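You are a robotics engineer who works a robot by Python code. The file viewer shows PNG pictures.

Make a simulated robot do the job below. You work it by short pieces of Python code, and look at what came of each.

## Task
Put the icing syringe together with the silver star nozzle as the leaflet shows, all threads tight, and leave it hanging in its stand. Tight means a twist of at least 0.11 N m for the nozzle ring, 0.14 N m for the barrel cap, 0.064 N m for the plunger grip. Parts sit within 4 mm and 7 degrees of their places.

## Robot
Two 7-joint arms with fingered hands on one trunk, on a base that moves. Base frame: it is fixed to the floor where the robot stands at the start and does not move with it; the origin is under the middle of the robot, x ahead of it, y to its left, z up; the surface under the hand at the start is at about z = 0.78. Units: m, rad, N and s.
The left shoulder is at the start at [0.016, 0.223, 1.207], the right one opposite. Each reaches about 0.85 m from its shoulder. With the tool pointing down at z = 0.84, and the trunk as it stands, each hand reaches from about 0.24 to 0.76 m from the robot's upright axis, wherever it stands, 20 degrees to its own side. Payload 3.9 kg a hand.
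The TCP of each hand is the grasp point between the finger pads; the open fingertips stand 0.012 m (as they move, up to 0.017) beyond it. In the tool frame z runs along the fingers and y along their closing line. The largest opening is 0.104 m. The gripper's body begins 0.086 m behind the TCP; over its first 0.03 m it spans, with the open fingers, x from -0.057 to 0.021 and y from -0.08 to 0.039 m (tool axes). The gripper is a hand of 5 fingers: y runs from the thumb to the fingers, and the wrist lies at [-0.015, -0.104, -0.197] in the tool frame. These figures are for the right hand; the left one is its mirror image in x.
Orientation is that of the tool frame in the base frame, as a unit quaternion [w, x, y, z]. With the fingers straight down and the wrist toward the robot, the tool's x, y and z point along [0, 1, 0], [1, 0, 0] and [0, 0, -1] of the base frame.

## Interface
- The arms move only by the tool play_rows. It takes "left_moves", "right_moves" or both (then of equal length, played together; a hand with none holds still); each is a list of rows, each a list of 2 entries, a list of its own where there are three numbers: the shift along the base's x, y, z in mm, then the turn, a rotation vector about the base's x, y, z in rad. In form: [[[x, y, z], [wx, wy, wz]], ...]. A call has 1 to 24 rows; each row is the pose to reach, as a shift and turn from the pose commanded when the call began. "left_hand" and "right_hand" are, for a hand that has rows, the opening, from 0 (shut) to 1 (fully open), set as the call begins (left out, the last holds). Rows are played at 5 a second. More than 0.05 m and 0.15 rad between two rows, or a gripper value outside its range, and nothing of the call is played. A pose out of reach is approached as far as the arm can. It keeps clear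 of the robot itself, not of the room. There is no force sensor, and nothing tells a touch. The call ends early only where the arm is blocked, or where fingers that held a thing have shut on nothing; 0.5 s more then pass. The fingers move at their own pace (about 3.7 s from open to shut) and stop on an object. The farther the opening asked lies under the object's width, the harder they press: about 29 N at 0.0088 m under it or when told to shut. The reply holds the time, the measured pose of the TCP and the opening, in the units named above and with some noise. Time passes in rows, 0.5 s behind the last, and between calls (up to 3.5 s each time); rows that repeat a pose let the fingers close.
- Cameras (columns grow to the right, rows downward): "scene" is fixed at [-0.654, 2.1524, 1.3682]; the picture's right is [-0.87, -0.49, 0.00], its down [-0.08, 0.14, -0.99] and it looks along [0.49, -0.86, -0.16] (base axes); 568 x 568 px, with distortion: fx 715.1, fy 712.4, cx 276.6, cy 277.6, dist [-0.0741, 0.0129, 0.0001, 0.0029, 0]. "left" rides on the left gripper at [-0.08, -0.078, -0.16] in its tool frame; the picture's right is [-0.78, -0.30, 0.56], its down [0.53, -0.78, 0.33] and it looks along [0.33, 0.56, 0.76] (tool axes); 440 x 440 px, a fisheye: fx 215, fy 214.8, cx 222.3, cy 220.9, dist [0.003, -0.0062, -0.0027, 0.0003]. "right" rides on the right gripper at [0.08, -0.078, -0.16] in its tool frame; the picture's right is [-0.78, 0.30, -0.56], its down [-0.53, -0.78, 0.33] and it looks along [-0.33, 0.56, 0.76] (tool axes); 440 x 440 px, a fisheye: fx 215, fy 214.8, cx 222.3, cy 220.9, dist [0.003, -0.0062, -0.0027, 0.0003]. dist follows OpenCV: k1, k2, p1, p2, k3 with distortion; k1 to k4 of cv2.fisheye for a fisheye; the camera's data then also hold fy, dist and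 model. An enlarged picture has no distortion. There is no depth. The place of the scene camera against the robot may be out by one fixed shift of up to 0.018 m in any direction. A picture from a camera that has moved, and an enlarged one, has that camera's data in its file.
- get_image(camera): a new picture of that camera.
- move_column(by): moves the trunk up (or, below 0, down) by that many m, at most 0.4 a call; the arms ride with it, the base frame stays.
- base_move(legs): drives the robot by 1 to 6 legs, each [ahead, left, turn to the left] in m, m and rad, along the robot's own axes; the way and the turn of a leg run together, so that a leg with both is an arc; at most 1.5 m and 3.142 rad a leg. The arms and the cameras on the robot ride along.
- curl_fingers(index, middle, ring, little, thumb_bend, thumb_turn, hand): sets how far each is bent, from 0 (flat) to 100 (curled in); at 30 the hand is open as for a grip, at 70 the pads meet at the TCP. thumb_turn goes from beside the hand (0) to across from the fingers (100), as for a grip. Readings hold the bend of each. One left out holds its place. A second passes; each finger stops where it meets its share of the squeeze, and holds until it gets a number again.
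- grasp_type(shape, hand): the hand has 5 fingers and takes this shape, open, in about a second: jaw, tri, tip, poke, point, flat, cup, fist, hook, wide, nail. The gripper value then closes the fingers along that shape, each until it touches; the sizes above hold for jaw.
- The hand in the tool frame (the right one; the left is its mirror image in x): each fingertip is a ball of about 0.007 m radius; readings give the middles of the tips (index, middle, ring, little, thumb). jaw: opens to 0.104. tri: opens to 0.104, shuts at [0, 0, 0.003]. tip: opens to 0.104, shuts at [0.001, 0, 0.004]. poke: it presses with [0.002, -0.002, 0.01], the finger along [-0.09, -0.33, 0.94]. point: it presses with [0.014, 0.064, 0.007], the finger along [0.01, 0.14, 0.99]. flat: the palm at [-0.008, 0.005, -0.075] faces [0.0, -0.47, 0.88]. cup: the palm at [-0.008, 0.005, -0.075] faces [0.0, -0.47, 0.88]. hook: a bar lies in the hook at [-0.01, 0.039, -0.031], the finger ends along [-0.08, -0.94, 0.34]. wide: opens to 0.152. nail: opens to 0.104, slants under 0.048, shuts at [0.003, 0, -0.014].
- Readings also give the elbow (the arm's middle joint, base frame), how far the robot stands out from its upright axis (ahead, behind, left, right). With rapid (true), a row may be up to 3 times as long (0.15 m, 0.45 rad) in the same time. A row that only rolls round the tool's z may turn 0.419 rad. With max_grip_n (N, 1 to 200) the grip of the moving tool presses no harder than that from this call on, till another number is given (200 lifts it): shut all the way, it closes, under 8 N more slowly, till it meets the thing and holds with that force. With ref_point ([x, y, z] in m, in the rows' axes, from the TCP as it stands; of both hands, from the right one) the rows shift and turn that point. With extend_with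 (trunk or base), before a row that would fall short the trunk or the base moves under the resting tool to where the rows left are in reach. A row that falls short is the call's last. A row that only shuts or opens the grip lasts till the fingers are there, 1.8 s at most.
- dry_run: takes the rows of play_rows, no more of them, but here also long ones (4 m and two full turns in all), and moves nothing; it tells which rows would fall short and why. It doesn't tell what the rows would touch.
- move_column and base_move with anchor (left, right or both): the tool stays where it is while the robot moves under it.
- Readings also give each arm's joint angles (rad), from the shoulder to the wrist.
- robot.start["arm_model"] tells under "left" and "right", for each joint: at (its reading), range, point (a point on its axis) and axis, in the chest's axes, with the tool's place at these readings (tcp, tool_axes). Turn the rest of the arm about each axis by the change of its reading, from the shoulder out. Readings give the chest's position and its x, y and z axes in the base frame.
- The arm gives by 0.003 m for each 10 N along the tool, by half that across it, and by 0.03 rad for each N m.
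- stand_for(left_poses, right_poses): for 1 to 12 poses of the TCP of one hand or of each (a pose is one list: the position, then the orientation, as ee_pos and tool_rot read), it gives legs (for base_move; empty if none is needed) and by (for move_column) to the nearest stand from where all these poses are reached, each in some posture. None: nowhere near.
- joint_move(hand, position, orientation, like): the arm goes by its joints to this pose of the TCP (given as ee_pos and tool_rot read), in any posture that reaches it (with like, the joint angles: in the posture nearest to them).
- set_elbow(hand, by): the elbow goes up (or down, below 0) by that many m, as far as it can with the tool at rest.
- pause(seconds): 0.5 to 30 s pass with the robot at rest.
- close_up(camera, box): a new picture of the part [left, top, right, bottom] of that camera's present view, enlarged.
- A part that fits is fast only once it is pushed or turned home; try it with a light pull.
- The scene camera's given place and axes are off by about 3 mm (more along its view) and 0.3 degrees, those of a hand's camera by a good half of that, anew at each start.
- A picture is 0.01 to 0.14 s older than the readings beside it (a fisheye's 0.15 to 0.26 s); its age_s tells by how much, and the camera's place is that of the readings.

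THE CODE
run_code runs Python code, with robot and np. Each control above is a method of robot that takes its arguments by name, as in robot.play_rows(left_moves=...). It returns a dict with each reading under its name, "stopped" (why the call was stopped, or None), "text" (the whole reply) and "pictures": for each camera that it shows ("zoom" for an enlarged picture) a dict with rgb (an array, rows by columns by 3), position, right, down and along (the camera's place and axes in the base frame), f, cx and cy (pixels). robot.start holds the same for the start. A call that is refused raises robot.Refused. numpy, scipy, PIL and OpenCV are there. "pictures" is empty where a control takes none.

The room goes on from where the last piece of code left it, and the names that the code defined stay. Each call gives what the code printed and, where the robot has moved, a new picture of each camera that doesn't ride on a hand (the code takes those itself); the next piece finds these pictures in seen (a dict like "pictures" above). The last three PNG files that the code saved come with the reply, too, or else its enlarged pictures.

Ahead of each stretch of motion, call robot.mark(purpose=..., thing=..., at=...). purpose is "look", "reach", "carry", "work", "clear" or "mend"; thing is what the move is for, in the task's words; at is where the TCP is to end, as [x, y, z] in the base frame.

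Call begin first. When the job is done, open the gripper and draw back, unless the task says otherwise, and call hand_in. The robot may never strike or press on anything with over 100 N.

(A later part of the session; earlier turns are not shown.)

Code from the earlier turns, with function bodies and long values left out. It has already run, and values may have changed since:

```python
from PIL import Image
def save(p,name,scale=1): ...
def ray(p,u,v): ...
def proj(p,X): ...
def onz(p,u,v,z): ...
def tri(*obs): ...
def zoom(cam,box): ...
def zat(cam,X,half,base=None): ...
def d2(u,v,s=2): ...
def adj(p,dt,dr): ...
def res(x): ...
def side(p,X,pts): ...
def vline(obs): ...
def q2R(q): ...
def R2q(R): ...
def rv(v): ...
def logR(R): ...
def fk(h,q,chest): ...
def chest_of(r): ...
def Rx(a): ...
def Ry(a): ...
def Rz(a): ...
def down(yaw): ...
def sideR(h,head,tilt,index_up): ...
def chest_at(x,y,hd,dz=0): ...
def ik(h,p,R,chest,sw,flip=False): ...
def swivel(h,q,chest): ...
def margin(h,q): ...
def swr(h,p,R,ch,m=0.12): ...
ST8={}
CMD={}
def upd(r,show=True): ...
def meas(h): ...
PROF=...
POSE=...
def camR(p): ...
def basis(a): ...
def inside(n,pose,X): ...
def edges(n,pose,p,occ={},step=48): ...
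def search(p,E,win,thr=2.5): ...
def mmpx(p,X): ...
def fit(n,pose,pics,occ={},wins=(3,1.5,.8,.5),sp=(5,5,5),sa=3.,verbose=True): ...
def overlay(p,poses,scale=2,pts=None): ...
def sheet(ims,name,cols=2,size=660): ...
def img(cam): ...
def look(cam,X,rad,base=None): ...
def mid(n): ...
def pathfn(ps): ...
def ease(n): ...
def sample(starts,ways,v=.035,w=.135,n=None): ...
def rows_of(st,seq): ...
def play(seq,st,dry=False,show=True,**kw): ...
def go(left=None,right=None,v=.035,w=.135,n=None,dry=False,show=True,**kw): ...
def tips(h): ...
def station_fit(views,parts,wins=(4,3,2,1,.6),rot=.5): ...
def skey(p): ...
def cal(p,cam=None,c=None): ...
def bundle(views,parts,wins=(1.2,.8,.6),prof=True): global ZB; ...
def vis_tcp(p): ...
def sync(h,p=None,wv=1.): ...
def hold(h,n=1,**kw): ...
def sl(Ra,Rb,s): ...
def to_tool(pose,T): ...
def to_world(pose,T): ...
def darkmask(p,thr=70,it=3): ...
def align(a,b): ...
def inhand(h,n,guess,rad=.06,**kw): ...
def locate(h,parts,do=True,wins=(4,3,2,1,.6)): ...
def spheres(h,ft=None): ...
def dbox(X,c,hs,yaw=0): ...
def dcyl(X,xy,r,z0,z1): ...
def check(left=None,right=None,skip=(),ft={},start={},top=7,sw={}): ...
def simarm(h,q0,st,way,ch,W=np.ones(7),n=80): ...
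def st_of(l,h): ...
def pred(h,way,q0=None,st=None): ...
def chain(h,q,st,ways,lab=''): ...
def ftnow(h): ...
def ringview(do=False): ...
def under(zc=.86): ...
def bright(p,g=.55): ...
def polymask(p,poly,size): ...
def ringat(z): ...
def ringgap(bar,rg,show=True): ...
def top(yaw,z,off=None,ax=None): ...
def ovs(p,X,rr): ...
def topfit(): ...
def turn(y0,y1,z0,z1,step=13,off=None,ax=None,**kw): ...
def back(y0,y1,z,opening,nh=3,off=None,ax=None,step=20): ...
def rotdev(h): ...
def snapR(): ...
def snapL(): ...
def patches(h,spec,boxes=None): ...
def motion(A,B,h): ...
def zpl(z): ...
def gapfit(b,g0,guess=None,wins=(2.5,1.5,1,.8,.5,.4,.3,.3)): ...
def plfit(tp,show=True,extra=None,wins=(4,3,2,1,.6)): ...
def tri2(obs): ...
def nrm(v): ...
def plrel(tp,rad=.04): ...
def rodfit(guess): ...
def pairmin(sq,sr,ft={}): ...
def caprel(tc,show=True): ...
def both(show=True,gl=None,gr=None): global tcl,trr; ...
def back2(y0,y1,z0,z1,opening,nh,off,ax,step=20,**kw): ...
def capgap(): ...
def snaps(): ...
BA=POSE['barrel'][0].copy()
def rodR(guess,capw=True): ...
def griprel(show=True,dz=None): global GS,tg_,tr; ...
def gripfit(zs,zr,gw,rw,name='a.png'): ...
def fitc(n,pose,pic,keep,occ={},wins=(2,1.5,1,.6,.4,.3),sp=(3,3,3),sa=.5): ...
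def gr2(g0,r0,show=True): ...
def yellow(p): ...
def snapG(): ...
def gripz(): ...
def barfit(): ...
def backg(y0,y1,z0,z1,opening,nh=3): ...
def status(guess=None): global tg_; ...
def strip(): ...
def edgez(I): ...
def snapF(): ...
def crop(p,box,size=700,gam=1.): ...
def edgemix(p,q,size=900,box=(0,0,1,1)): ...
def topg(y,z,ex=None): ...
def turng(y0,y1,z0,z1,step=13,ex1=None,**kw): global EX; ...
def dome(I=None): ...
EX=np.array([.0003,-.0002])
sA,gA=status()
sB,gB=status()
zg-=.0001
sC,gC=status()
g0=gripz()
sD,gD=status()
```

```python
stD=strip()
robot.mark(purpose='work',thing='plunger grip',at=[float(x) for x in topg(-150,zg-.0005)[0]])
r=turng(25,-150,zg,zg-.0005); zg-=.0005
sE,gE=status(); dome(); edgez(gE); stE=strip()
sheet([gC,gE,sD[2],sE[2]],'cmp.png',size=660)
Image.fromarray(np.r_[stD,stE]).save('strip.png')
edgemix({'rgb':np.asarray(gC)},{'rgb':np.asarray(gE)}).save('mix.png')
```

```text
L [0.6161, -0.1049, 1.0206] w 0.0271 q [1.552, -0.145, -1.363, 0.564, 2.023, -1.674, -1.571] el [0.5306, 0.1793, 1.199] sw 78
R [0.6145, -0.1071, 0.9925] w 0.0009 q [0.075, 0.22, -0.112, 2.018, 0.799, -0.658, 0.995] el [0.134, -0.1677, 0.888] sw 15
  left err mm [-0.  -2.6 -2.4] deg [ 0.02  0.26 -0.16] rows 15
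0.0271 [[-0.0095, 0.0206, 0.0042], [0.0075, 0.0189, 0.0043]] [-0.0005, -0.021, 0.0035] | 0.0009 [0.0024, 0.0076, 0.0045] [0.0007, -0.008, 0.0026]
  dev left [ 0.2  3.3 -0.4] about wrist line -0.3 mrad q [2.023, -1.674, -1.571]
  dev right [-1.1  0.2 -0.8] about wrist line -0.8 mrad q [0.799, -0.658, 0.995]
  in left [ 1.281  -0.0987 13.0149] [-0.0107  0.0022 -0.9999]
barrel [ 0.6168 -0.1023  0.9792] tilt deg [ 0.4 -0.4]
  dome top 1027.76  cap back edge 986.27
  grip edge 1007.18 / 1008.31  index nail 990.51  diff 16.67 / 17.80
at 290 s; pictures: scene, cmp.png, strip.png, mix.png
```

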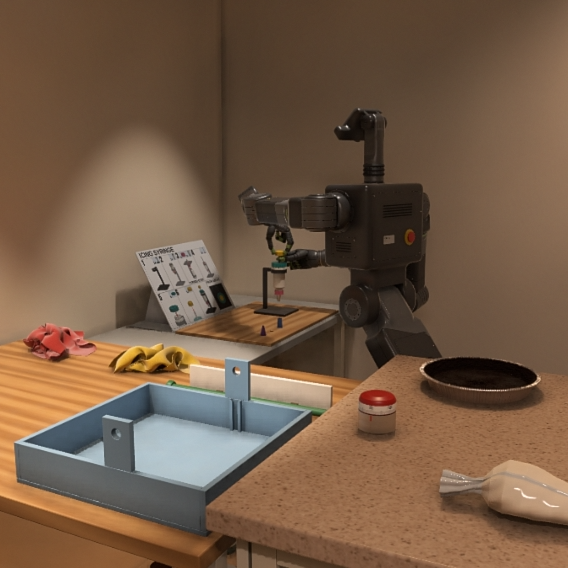

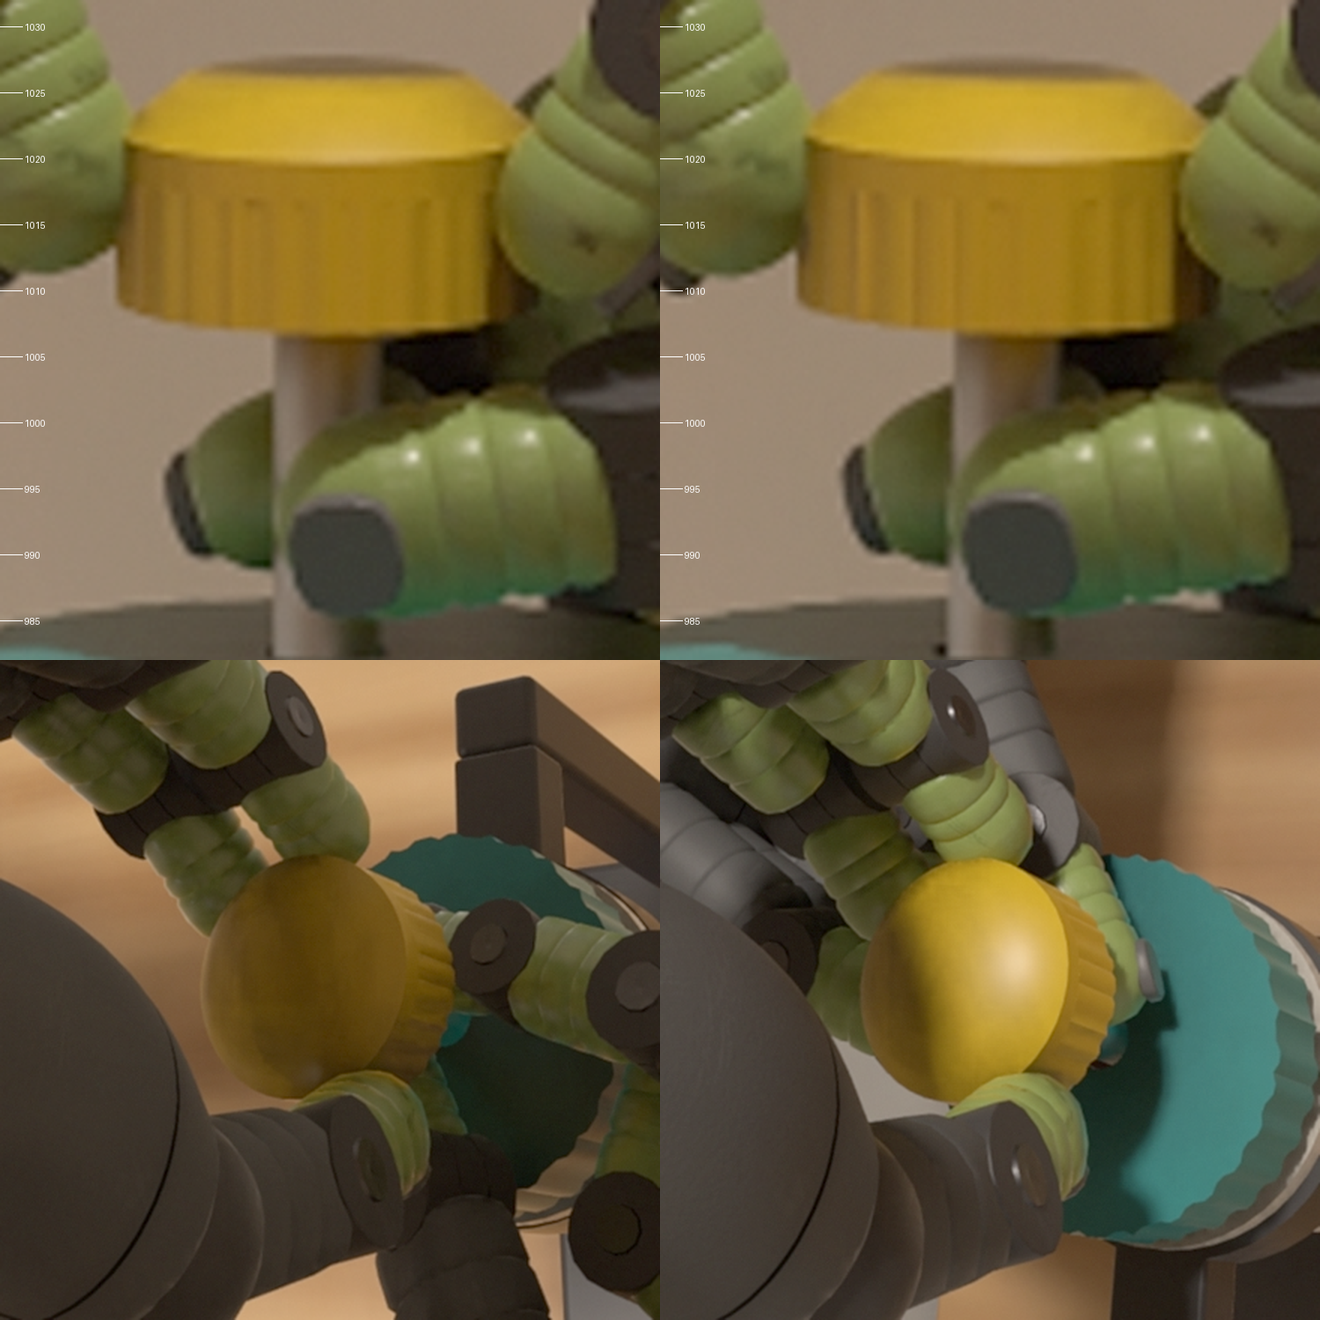

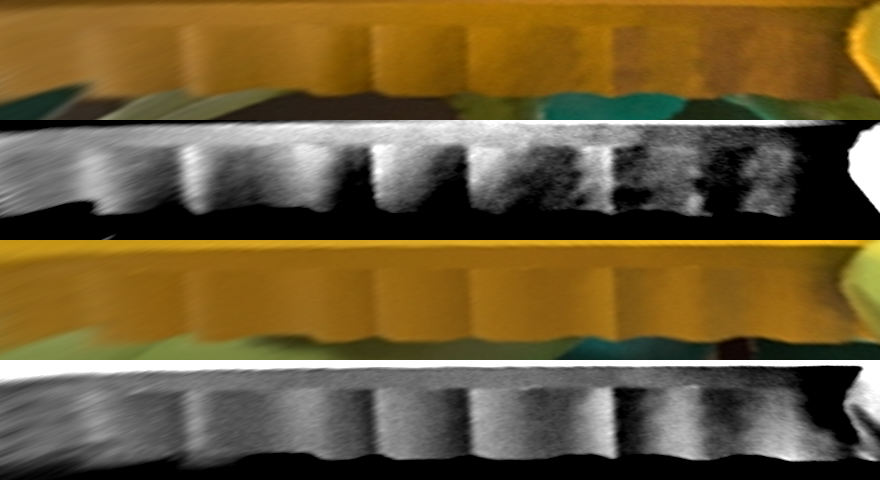

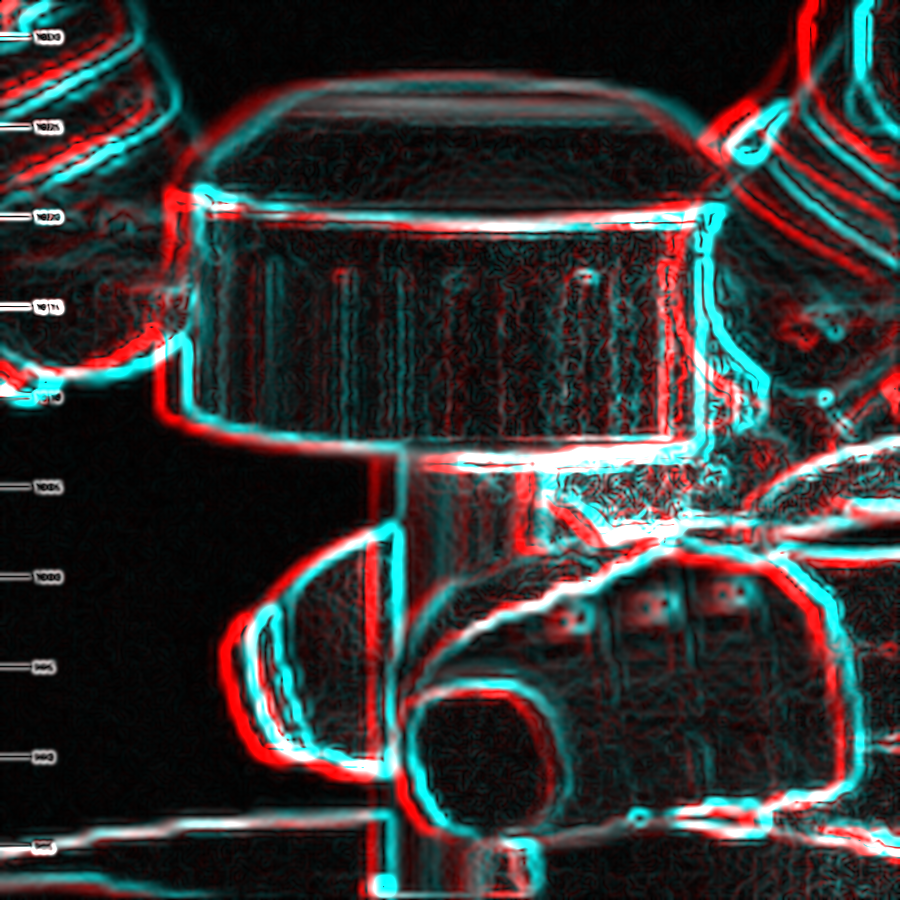

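```python
za=bright(look('scene',BA-[0,0,.05],.11),.8)
zb_=bright(look('scene',BA-[0,0,.085],.03),.8)
zr=bright(look('right',BA-[0,0,.05],.09),.7); zl=bright(look('left',BA-[0,0,.03],.09),.7)
sheet([za,zb_,zr,zl],'pis.png',size=700)
print({k:(np.round(v,4) if not isinstance(v,(list,tuple)) else v) for k,v in PROF.items() if k in('plunger','grip','barrel','cap')})
print(POSE)
```

```text
{'barrel': [(0, 114.55), (4.87, 114.55), (5.6, 114.55), (6.9, 113.1), (6.9, 110.4), (9.8, 110.4), (10.6, 109.2), (10.55, 98.4), (22.5, 86.4), (22.5, 19.35), (28.9, 19.35), (28.9, 15.2), (22.4, 15.2), (22.4, 0.2), (20.0, 0), (19.1, 1.0), (19.1, 84), (0, 84)], 'cap': [(23.2, 0.0), (28.34, 0.02), (28.1, 14.66), (4.55, 14.73), (4.86, 11.79), (23.2, 11.6)], 'grip': [(0.0, -0.0), (15.78, 0.2), (15.97, 13.25), (9.22, 17.9), (0.0, 18.6)], 'plunger': [(0.0, 0.0), (18.22, -0.17), (18.74, 0.74), (18.89, 12.26), (3.99, 12.27), (3.97, 115.55), (2.83, 115.75), (2.89, 123.99), (0.0, 124.5)]}
{'barrel': (array([ 0.6174, -0.1026,  0.9787]), array([ 0.,  0., -1.])), 'cap': (array([ 0.6174, -0.1026,  0.968 ]), array([0., 0., 1.])), 'grip': (array([0.7595, 0.0419, 0.7939]), array([0., 0., 1.])), 'plunger': (array([ 0.6171, -0.1026,  0.8928]), array([0., 0., 1.])), 'stand': (array([ 0.618 , -0.1019,  0.9597]), array([0., 0., 1.])), 'ring': (array([ 0.6174, -0.1026,  0.8638]), array([0., 0., 1.]))}
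at 290 s; pictures: pis.png
```

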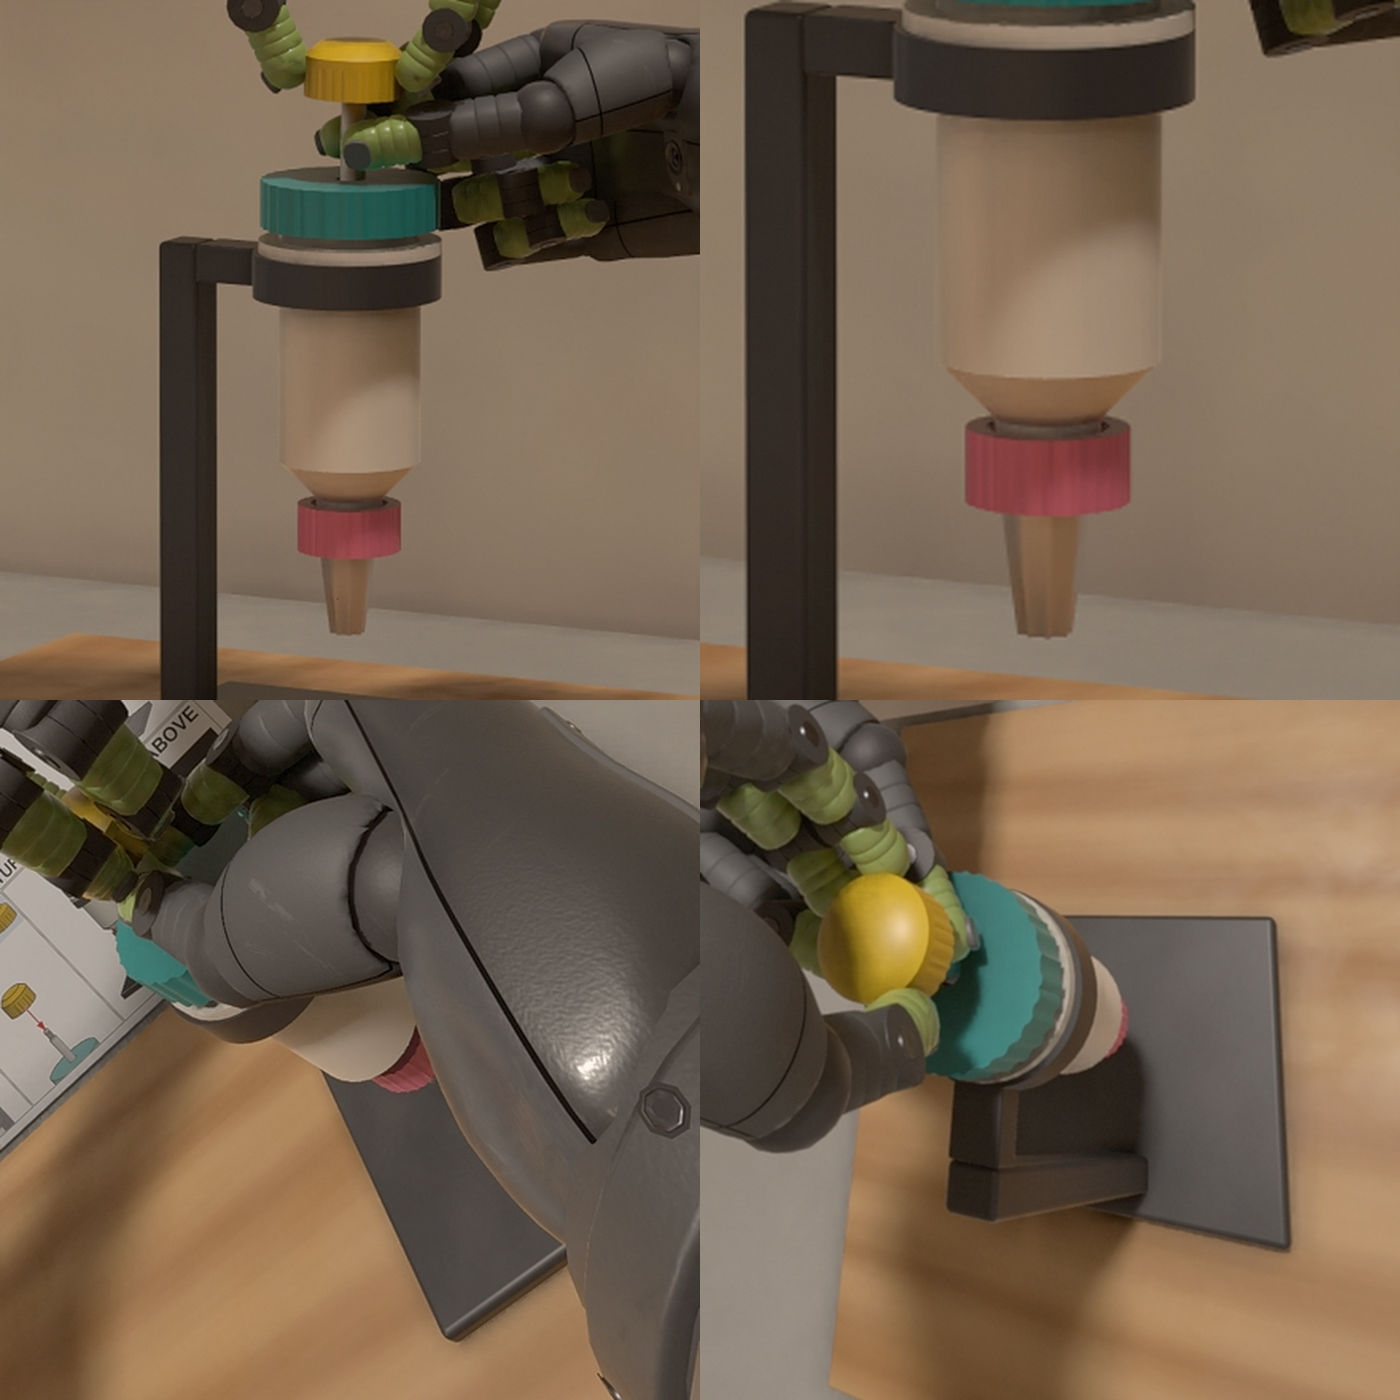

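```python
fE=snapF()
robot.mark(purpose='work',thing='plunger grip',at=[float(x) for x in topg(25,zg)[0]])
r=backg(-150,25,zg,zg,.36)
g1=gripz(); dome(); edgez(g1); f1=snapF()
r=hold('left',4,left_hand=0,max_grip_n=6)
sF,gF=status(); stF=strip(); fF=snapF()
robot.mark(purpose='work',thing='plunger grip',at=[float(x) for x in topg(-115,zg-.0004)[0]])
r=turng(25,-115,zg,zg-.0004); zg-=.0004
sG,gG=status(); dome(); edgez(gG); stG=strip(); fG=snapF()
sheet([gB,gG,sB[1],sG[1],sF[2],sG[2]],'cmp.png',size=600)
Image.fromarray(np.r_[stF,stG]).save('strip.png')
sheet([edgemix({'rgb':np.asarray(gB)},{'rgb':np.asarray(gG)}),edgemix(sB[1],sG[1]),edgemix(f1,fG),edgemix(sF[2],sG[2])],'mix.png',size=700)
```

```text
L [0.6148, -0.1044, 1.0209] w 0.0366 q [1.682, -0.169, -1.646, 1.229, 1.121, -1.838, 2.056] el [0.5272, 0.1706, 1.2341] sw 98
R [0.6143, -0.1054, 0.992] w 0.0009 q [0.079, 0.216, -0.113, 2.018, 0.798, -0.661, 0.998] el [0.1334, -0.1686, 0.8863] sw 15
  left err mm [-0.2 -2.3 -2.1] deg [-0.22 -0.13 -0.09] rows 13
  dome top 1027.34  cap back edge 986.13
  grip edge 1006.85 / 1007.70  index nail 990.01  diff 16.84 / 17.69
left t 295.9 w 0.0243 [60.0, 60.0, 100.0, 100.0, 61.0, 100.0] [[-0.0079, 0.0203, 0.004], [0.0094, 0.0198, 0.0045], [0.0246, -0.0062, -0.0631], [0.0366, -0.0079, -0.0684], [-0.0002, -0.021, 0.0033]] [0.6148, -0.1042, 1.0207]
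0.0243 [[-0.0079, 0.0203, 0.004], [0.0094, 0.0198, 0.0045]] [-0.0002, -0.021, 0.0033] | 0.0009 [0.0024, 0.0076, 0.0045] [0.0007, -0.008, 0.0026]
  dev left [-3.8  1.2 -2.1] about wrist line 0.3 mrad q [1.121, -1.838, 2.053]
  dev right [-1.4  0.5  0. ] about wrist line -1.1 mrad q [0.798, -0.663, 0.997]
  in left [ 0.4635  0.1615 13.1892] [ 0.0033 -0.0154 -0.9999]
barrel [ 0.617  -0.1023  0.9791] tilt deg [ 0.4 -0.3]
L [0.6166, -0.1042, 1.0213] w 0.0256 q [1.513, 0.138, -1.388, 1.126, 1.881, -1.223, -0.803] el [0.5607, 0.266, 1.1846] sw 80
R [0.615, -0.1038, 0.9925] w 0.0013 q [0.077, 0.215, -0.115, 2.016, 0.796, -0.66, 0.997] el [0.133, -0.169, 0.8878] sw 15
  left err mm [ 0.6 -1.6 -1.3] deg [-0.06  0.25 -0.18] rows 12
0.0256 [[-0.0091, 0.0201, 0.0042], [0.0094, 0.0198, 0.0045]] [-0.0008, -0.0202, 0.003] | 0.0013 [0.0012, 0.0055, 0.0022] [0.0007, -0.008, 0.0026]
  dev left [ 0.9  3.2 -3.6] about wrist line 1.7 mrad q [1.881, -1.223, -0.803]
  dev right [-2.2  0.8 -1.1] about wrist line -1.6 mrad q [0.796, -0.66, 0.997]
  in left [ 0.3142  0.5044 12.9078] [-0.0144 -0.0016 -0.9999]
barrel [ 0.6162 -0.103   0.9797] tilt deg [1.5 0.5]
  dome top 1027.67  cap back edge 987.06
  grip edge 1007.66 / 1008.95  index nail 989.48  diff 18.18 / 19.47
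at 299 s; pictures: scene, cmp.png, strip.png, mix.png
```

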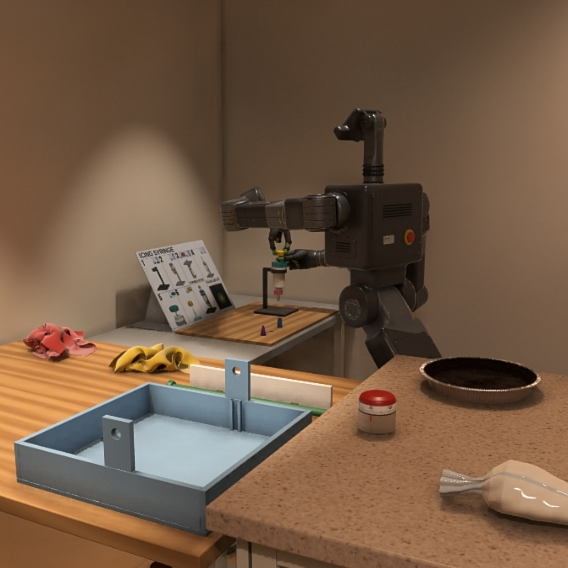

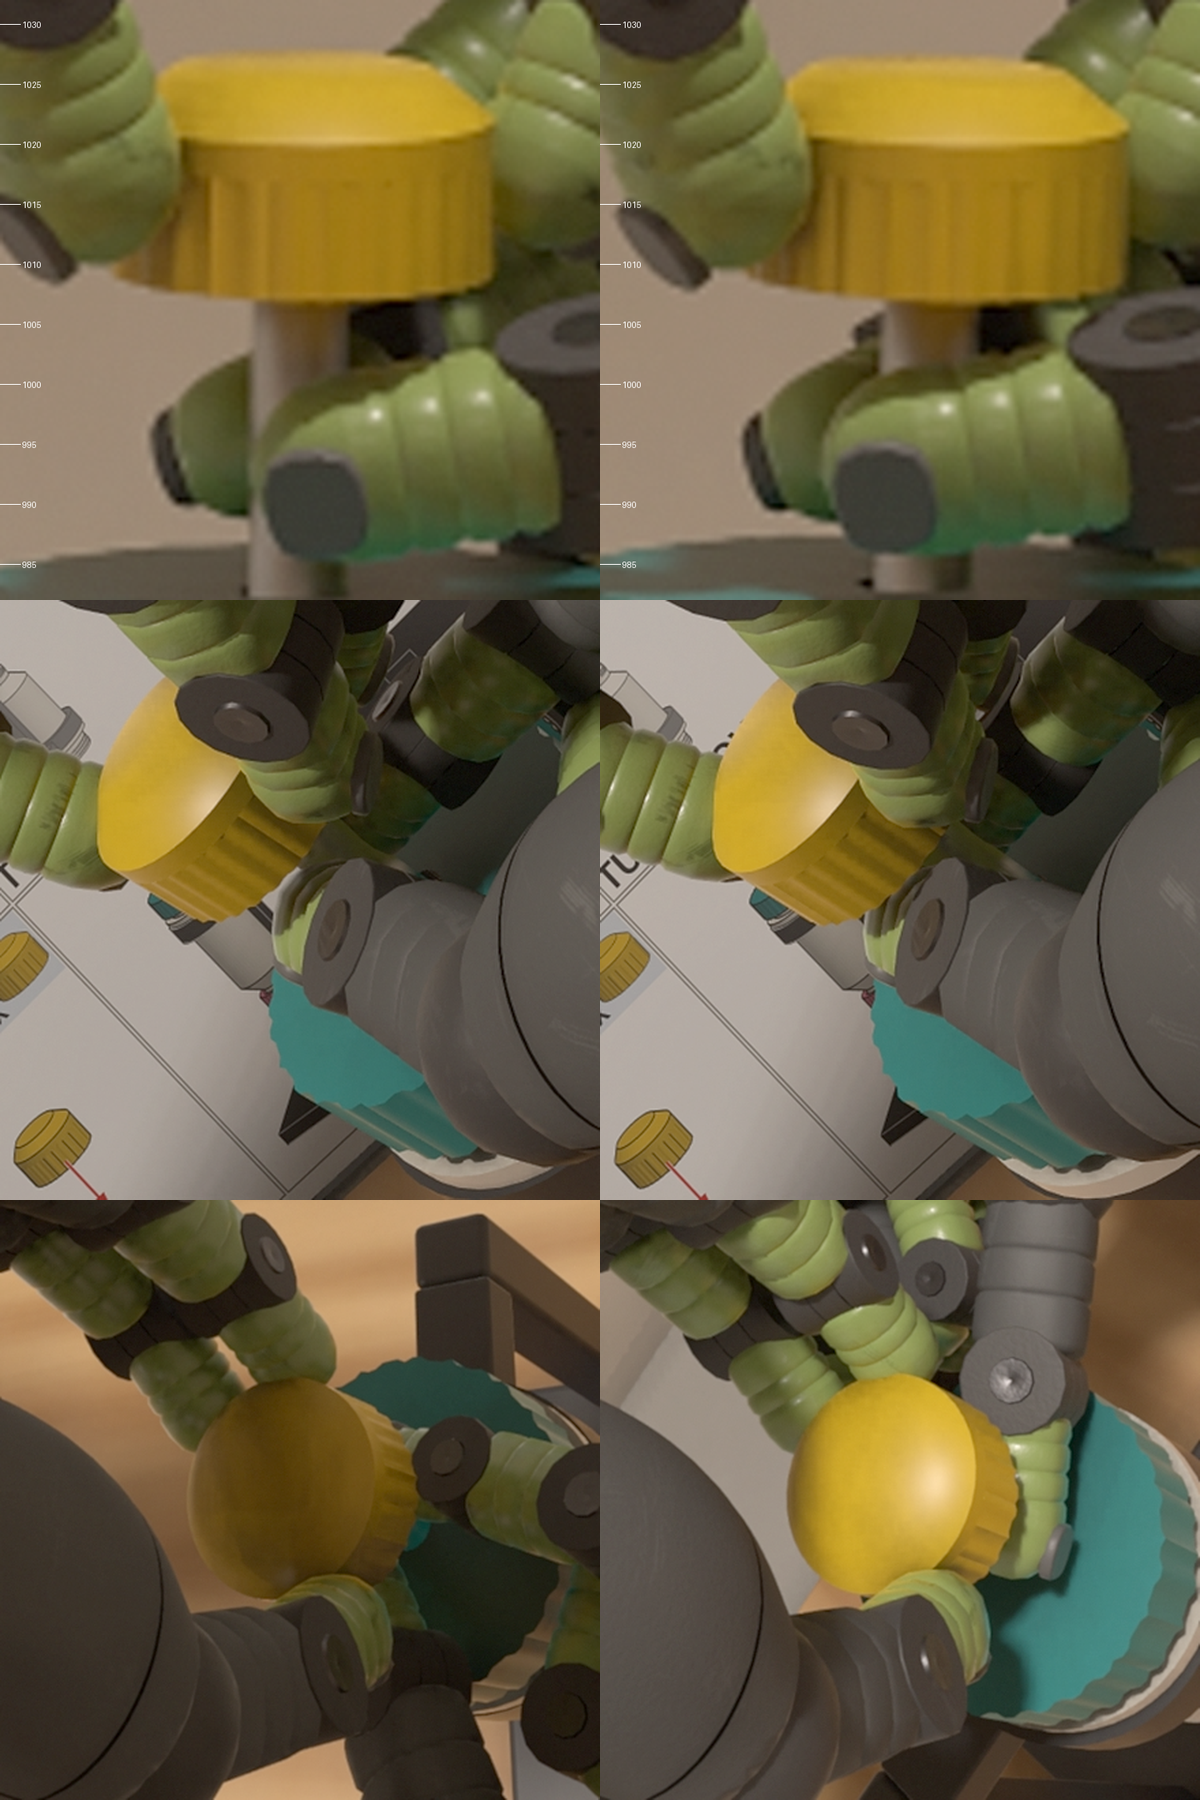

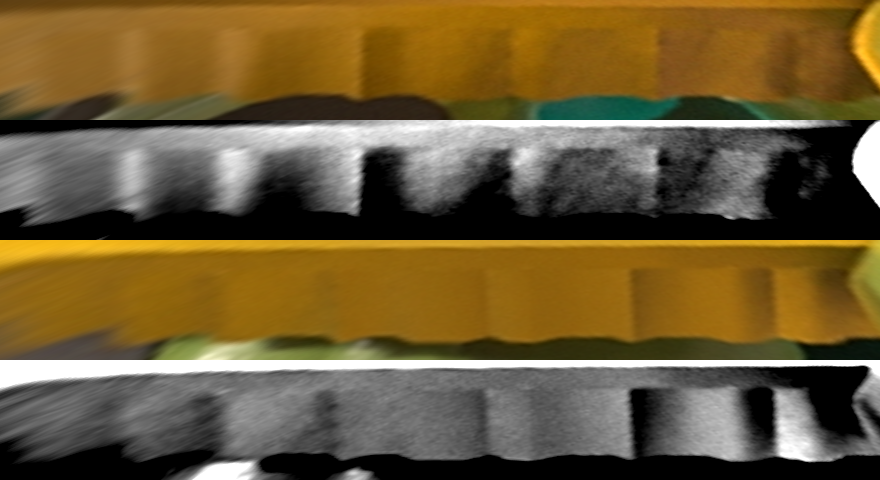

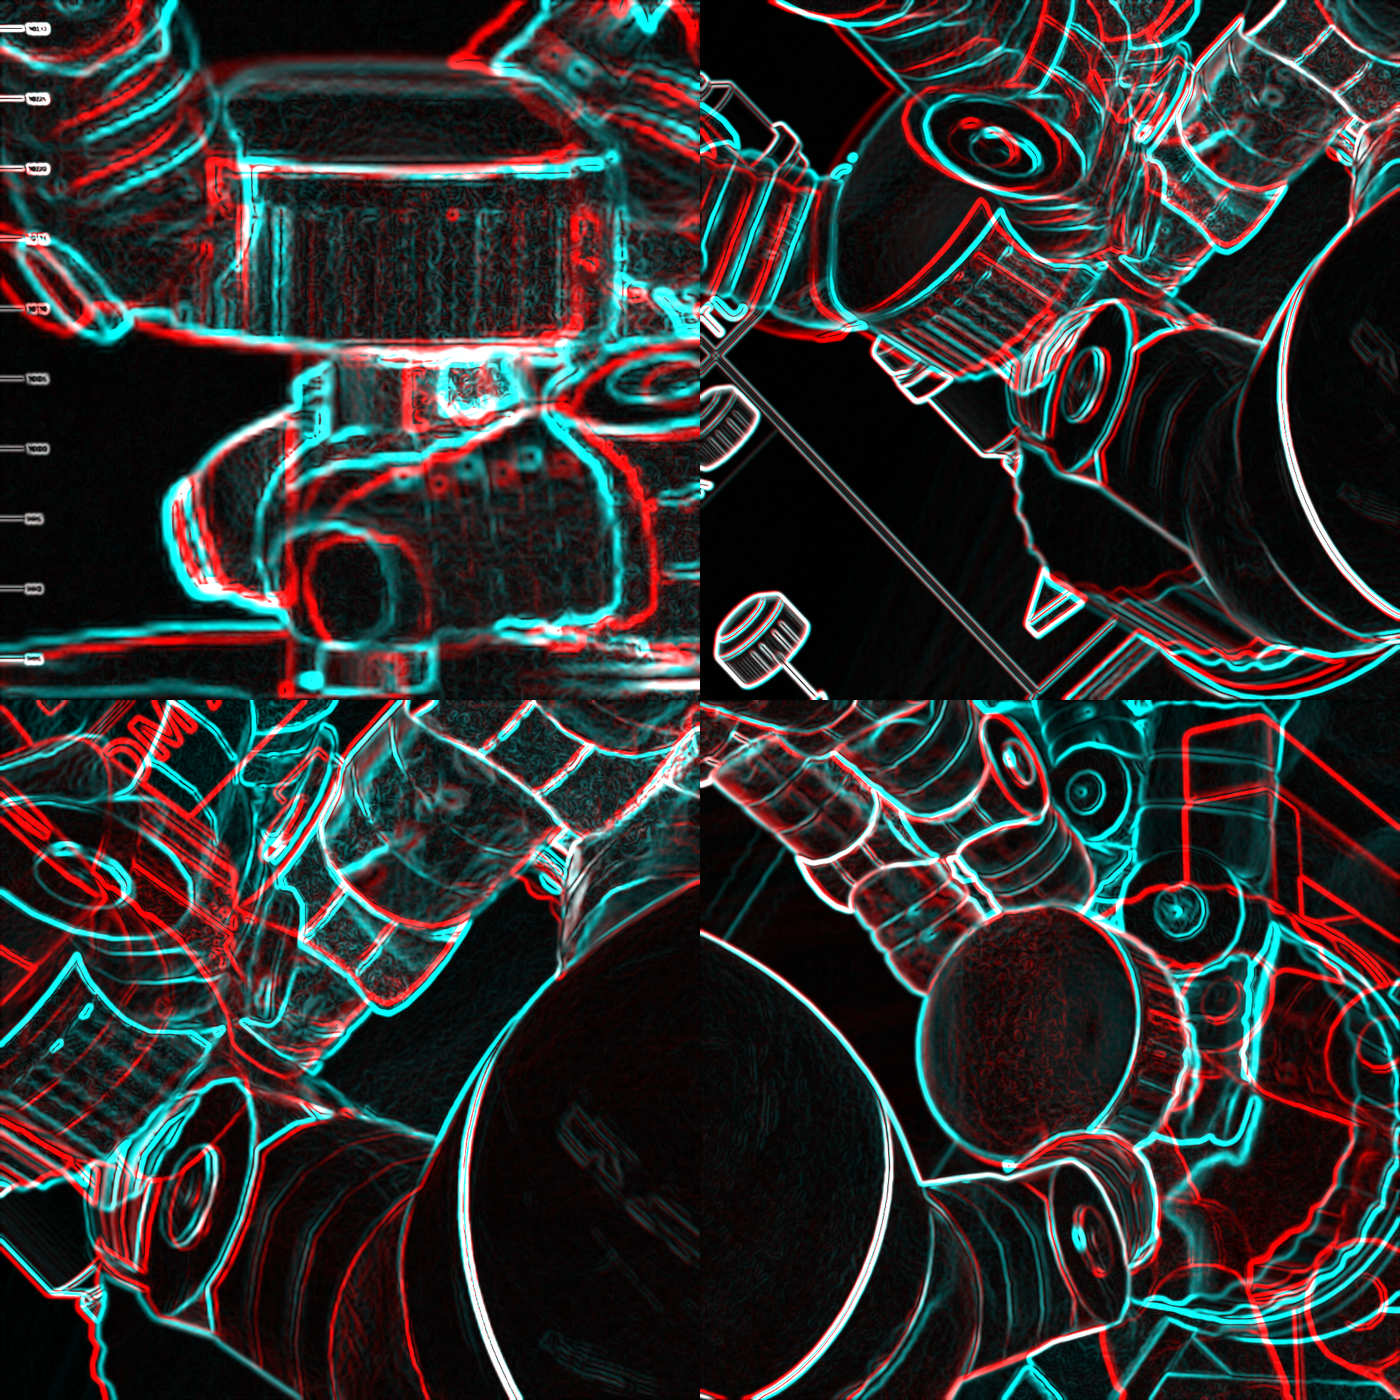

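```python
robot.mark(purpose='work',thing='plunger grip',at=[float(x) for x in topg(-150,zg-.005)[0]])
e1=EX+np.array([0,.0008]+[0]*(len(EX)-2))
seq=[topg(-115,zg,EX),topg(-115,zg-.001,(EX+e1)/2),topg(-116,zg-.003,e1),topg(-119,zg-.005,e1)]+[topg(y,zg-.005,e1) for y in(-125,-133,-141,-147,-150)]
EX=e1
r=play({'left':seq},{'left':CMD['left']},left_hand=0,max_grip_n=18)
sH,gH=status(); dome(); edgez(gH); stH=strip(); fH=snapF()
for k in range(2): rotdev('left'); rotdev('right')
print(ST8['left_ee_pos'],ST8['right_ee_pos'],ST8['left_bend'],ST8['right_bend'])
sheet([gG,gH,sG[1],sH[1],sG[2],sH[2]],'cmp.png',size=600)
Image.fromarray(np.r_[stF,stG,stH]).save('strip.png')
sheet([edgemix({'rgb':np.asarray(gC)},{'rgb':np.asarray(gH)}),edgemix(sG[1],sH[1]),edgemix(f1,fH),edgemix(sG[2],sH[2])],'mix.png',size=700)
```

```text
L [0.6157, -0.1041, 1.0179] w 0.0241 q [1.55, -0.136, -1.374, 0.585, 2.028, -1.658, -1.557] el [0.5324, 0.1825, 1.1962] sw 79
R [0.6161, -0.0999, 0.9923] w 0.0012 q [0.079, 0.209, -0.119, 2.016, 0.791, -0.661, 0.997] el [0.1361, -0.1644, 0.8872] sw 15
  left err mm [-0.4 -2.6  0.3] deg [0.02 0.26 0.41] rows 9
0.0241 [[-0.0081, 0.0206, 0.0043], [0.009, 0.0184, 0.0042]] [0.0005, -0.0191, 0.0017] | 0.0012 [0.0018, 0.005, 0.003] [0.0014, -0.0053, 0.0015]
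  dev left [2.4 2.7 6.4] about wrist line -7.1 mrad q [2.028, -1.658, -1.557]
  dev right [-1.3  1.3  0.9] about wrist line -0.7 mrad q [0.791, -0.661, 0.997]
  in left [-1.1626 -1.5306 13.6248] [-0.0088  0.0025 -1.    ]
barrel [ 0.6155 -0.1024  0.9796] tilt deg [ 1.5 -0.4]
  dome top 1027.35  cap back edge 986.85
  grip edge 1007.05 / 1008.54  index nail 988.84  diff 18.21 / 19.70
  dev left [2.4 2.7 6.4] about wrist line -7.1 mrad q [2.028, -1.658, -1.557]
  dev right [-1.3  1.3  0.9] about wrist line -0.7 mrad q [0.791, -0.661, 0.997]
  dev left [2.4 2.7 6.4] about wrist line -7.1 mrad q [2.028, -1.658, -1.557]
  dev right [-1.3  1.3  0.9] about wrist line -0.7 mrad q [0.791, -0.661, 0.997]
[0.6157, -0.1041, 1.0179] [0.6161, -0.0999, 0.9923] [60.0, 61.0, 100.0, 100.0, 60.0, 100.0] [71.0, 100.0, 100.0, 100.0, 70.0, 100.0]
at 301 s; pictures: scene, cmp.png, strip.png, mix.png
```

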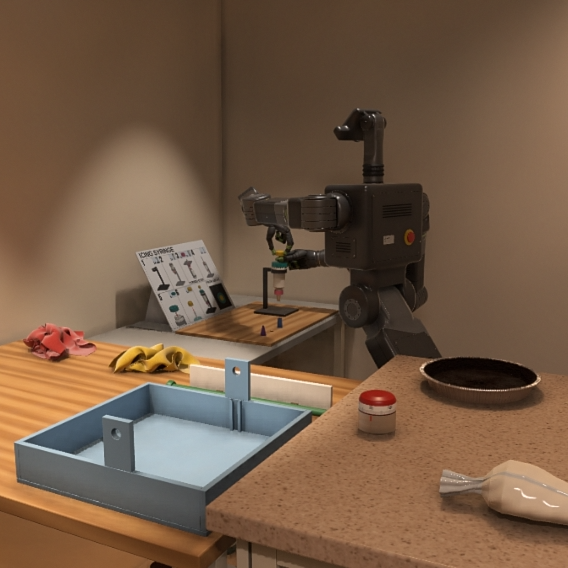

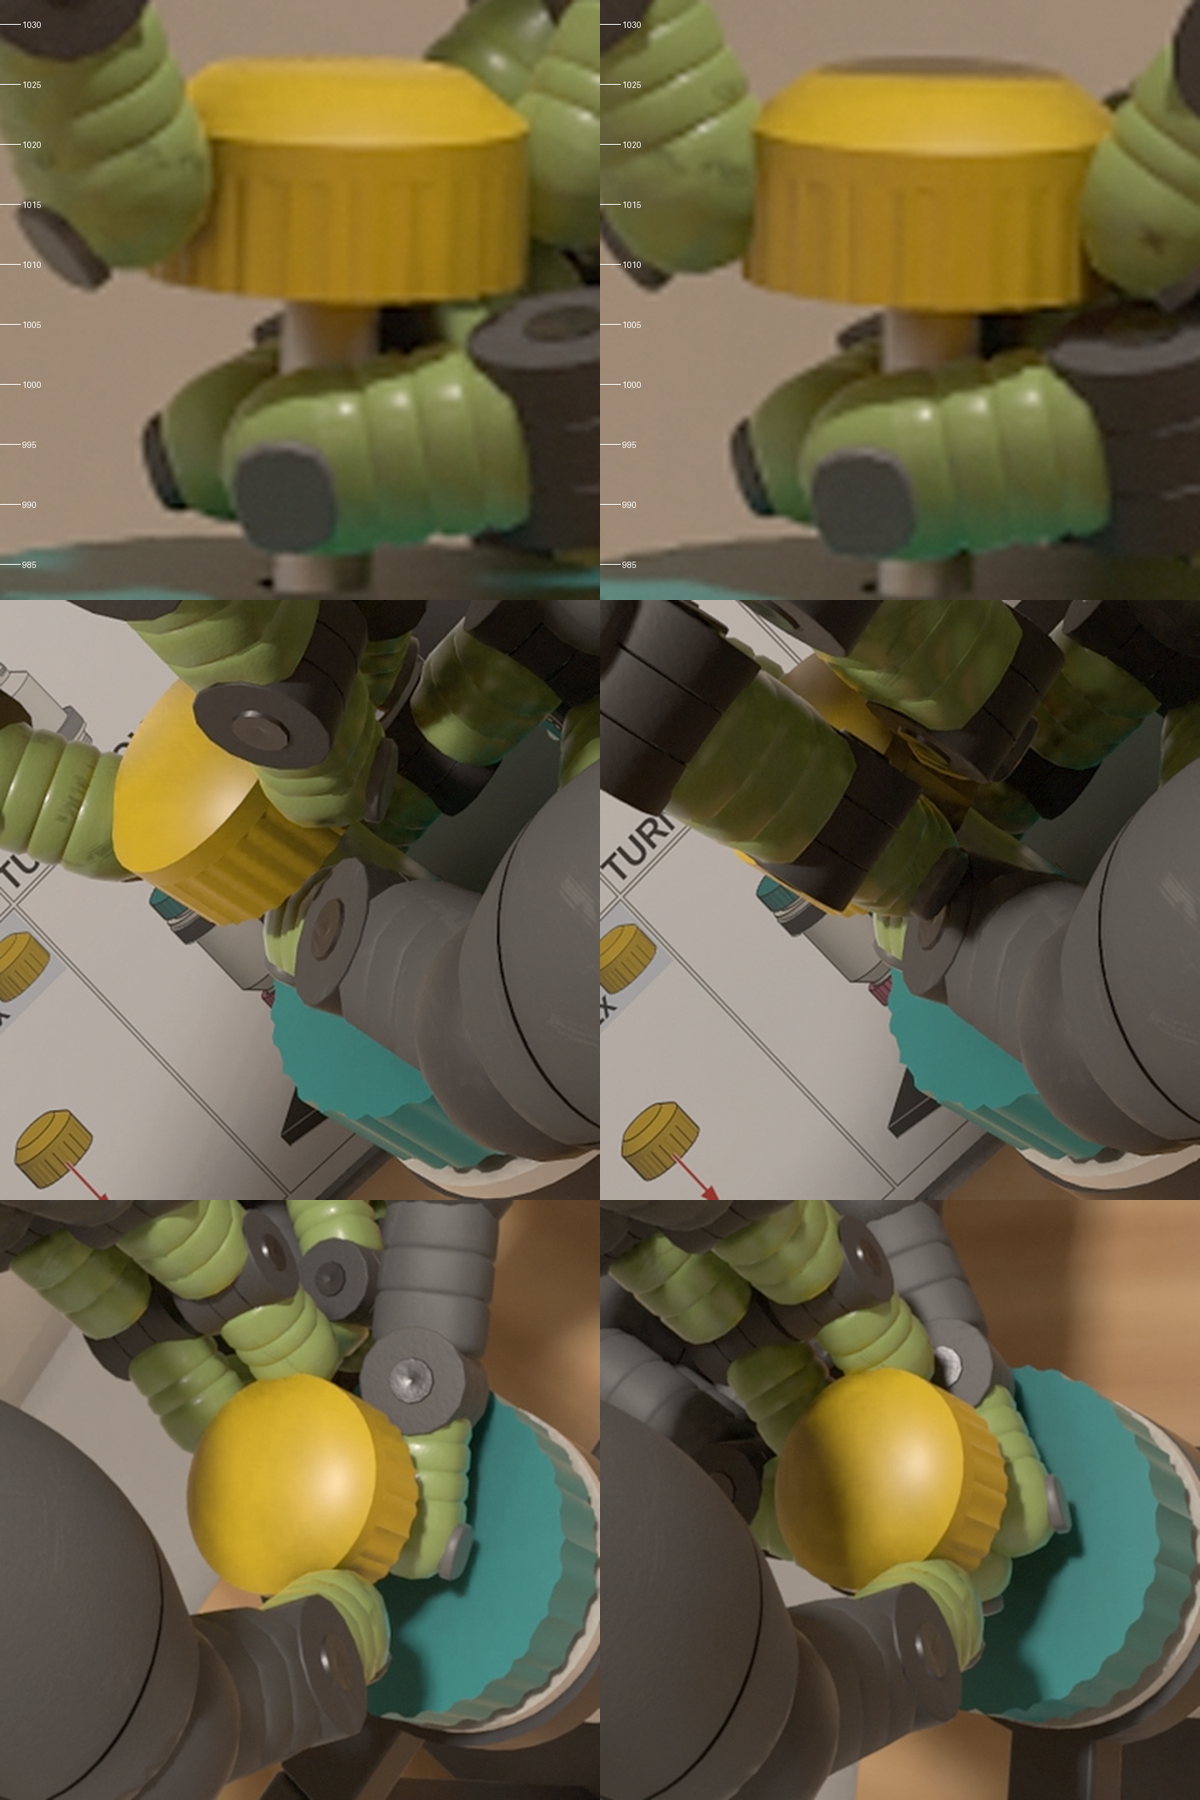

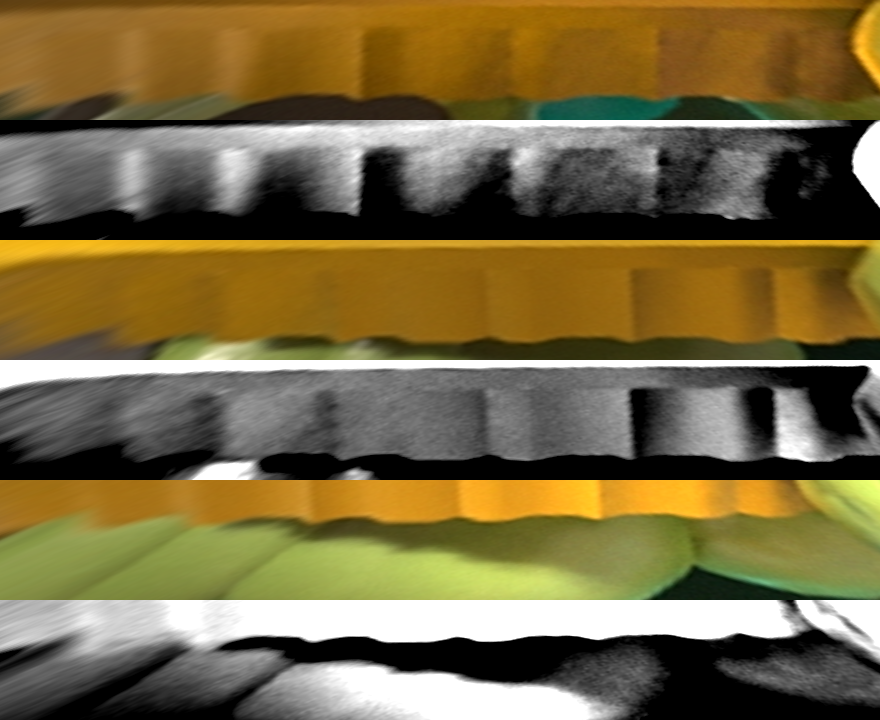

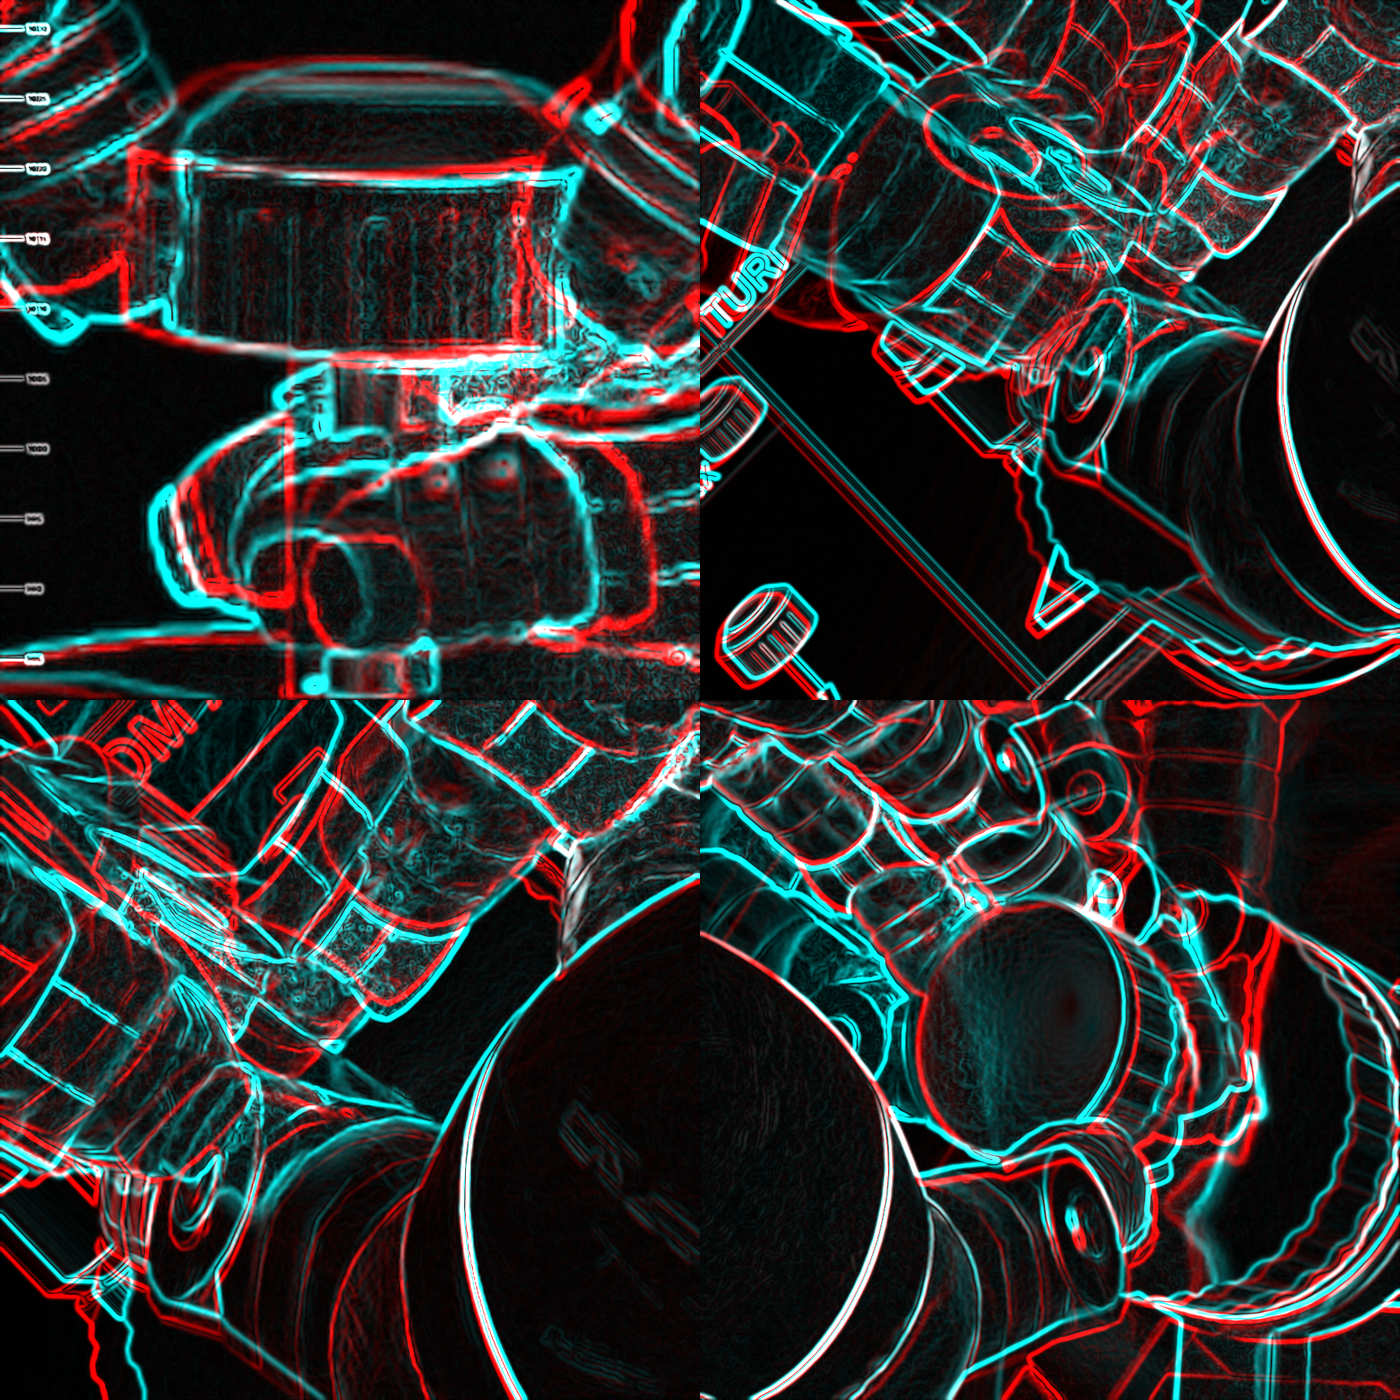

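```python
robot.mark(purpose='clear',thing='plunger rod',at=[float(x) for x in CMD['right'][0]])
r=hold('right',4,right_hand=.3)
sI,gI=status((np.array([0,-.001,.0105]),np.array([0,0,-1.]))); dome(); edgez(gI); stI=strip()
print(ST8['left_ee_pos'],ST8['right_ee_pos'])
sheet([gH,gI,sH[1],sI[1],sH[2],sI[2]],'cmp.png',size=600)
Image.fromarray(np.r_[stF,stG,stH,stI]).save('strip.png')
sheet([edgemix({'rgb':np.asarray(gC)},{'rgb':np.asarray(gI)}),edgemix({'rgb':np.asarray(g1)},{'rgb':np.asarray(gI)}),edgemix({'rgb':np.asarray(g0)},{'rgb':np.asarray(g1)}),edgemix(sH[2],sI[2])],'mix.png',size=700)
```

```text
right t 303.2 w 0.0336 [57.0, 93.0, 95.0, 96.0, 57.0, 100.0] [[0.0005, 0.0231, 0.0049], [-0.0088, -0.0035, -0.0481], [-0.025, -0.0075, -0.0549], [-0.036, -0.0077, -0.0617], [0.0003, -0.0236, 0.0021]] [0.6159, -0.1054, 0.9926]
0.0247 [[-0.008, 0.0189, 0.0041], [0.0093, 0.0193, 0.0034]] [0.0025, -0.0196, 0.0023] | 0.0336 [0.0005, 0.0231, 0.0049] [0.0003, -0.0236, 0.0021]
  dev left [ 5.5 -0.8  4.3] about wrist line -6.1 mrad q [2.026, -1.665, -1.564]
  dev right [-1.7 -1.  -1. ] about wrist line -1.9 mrad q [0.799, -0.66, 0.995]
  in left [1.1403 0.0347 9.9559] [-0.0116  0.0005 -0.9999]
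barrel [ 0.6164 -0.1028  0.979 ] tilt deg [ 0.3 -0.2]
  dome top 1026.81  cap back edge 985.85
  grip edge 1006.85 / 1007.57  index nail 989.67  diff 17.18 / 17.90
[0.6152, -0.1031, 1.018] [0.6159, -0.1054, 0.9926]
at 303 s; pictures: scene, cmp.png, strip.png, mix.png
```

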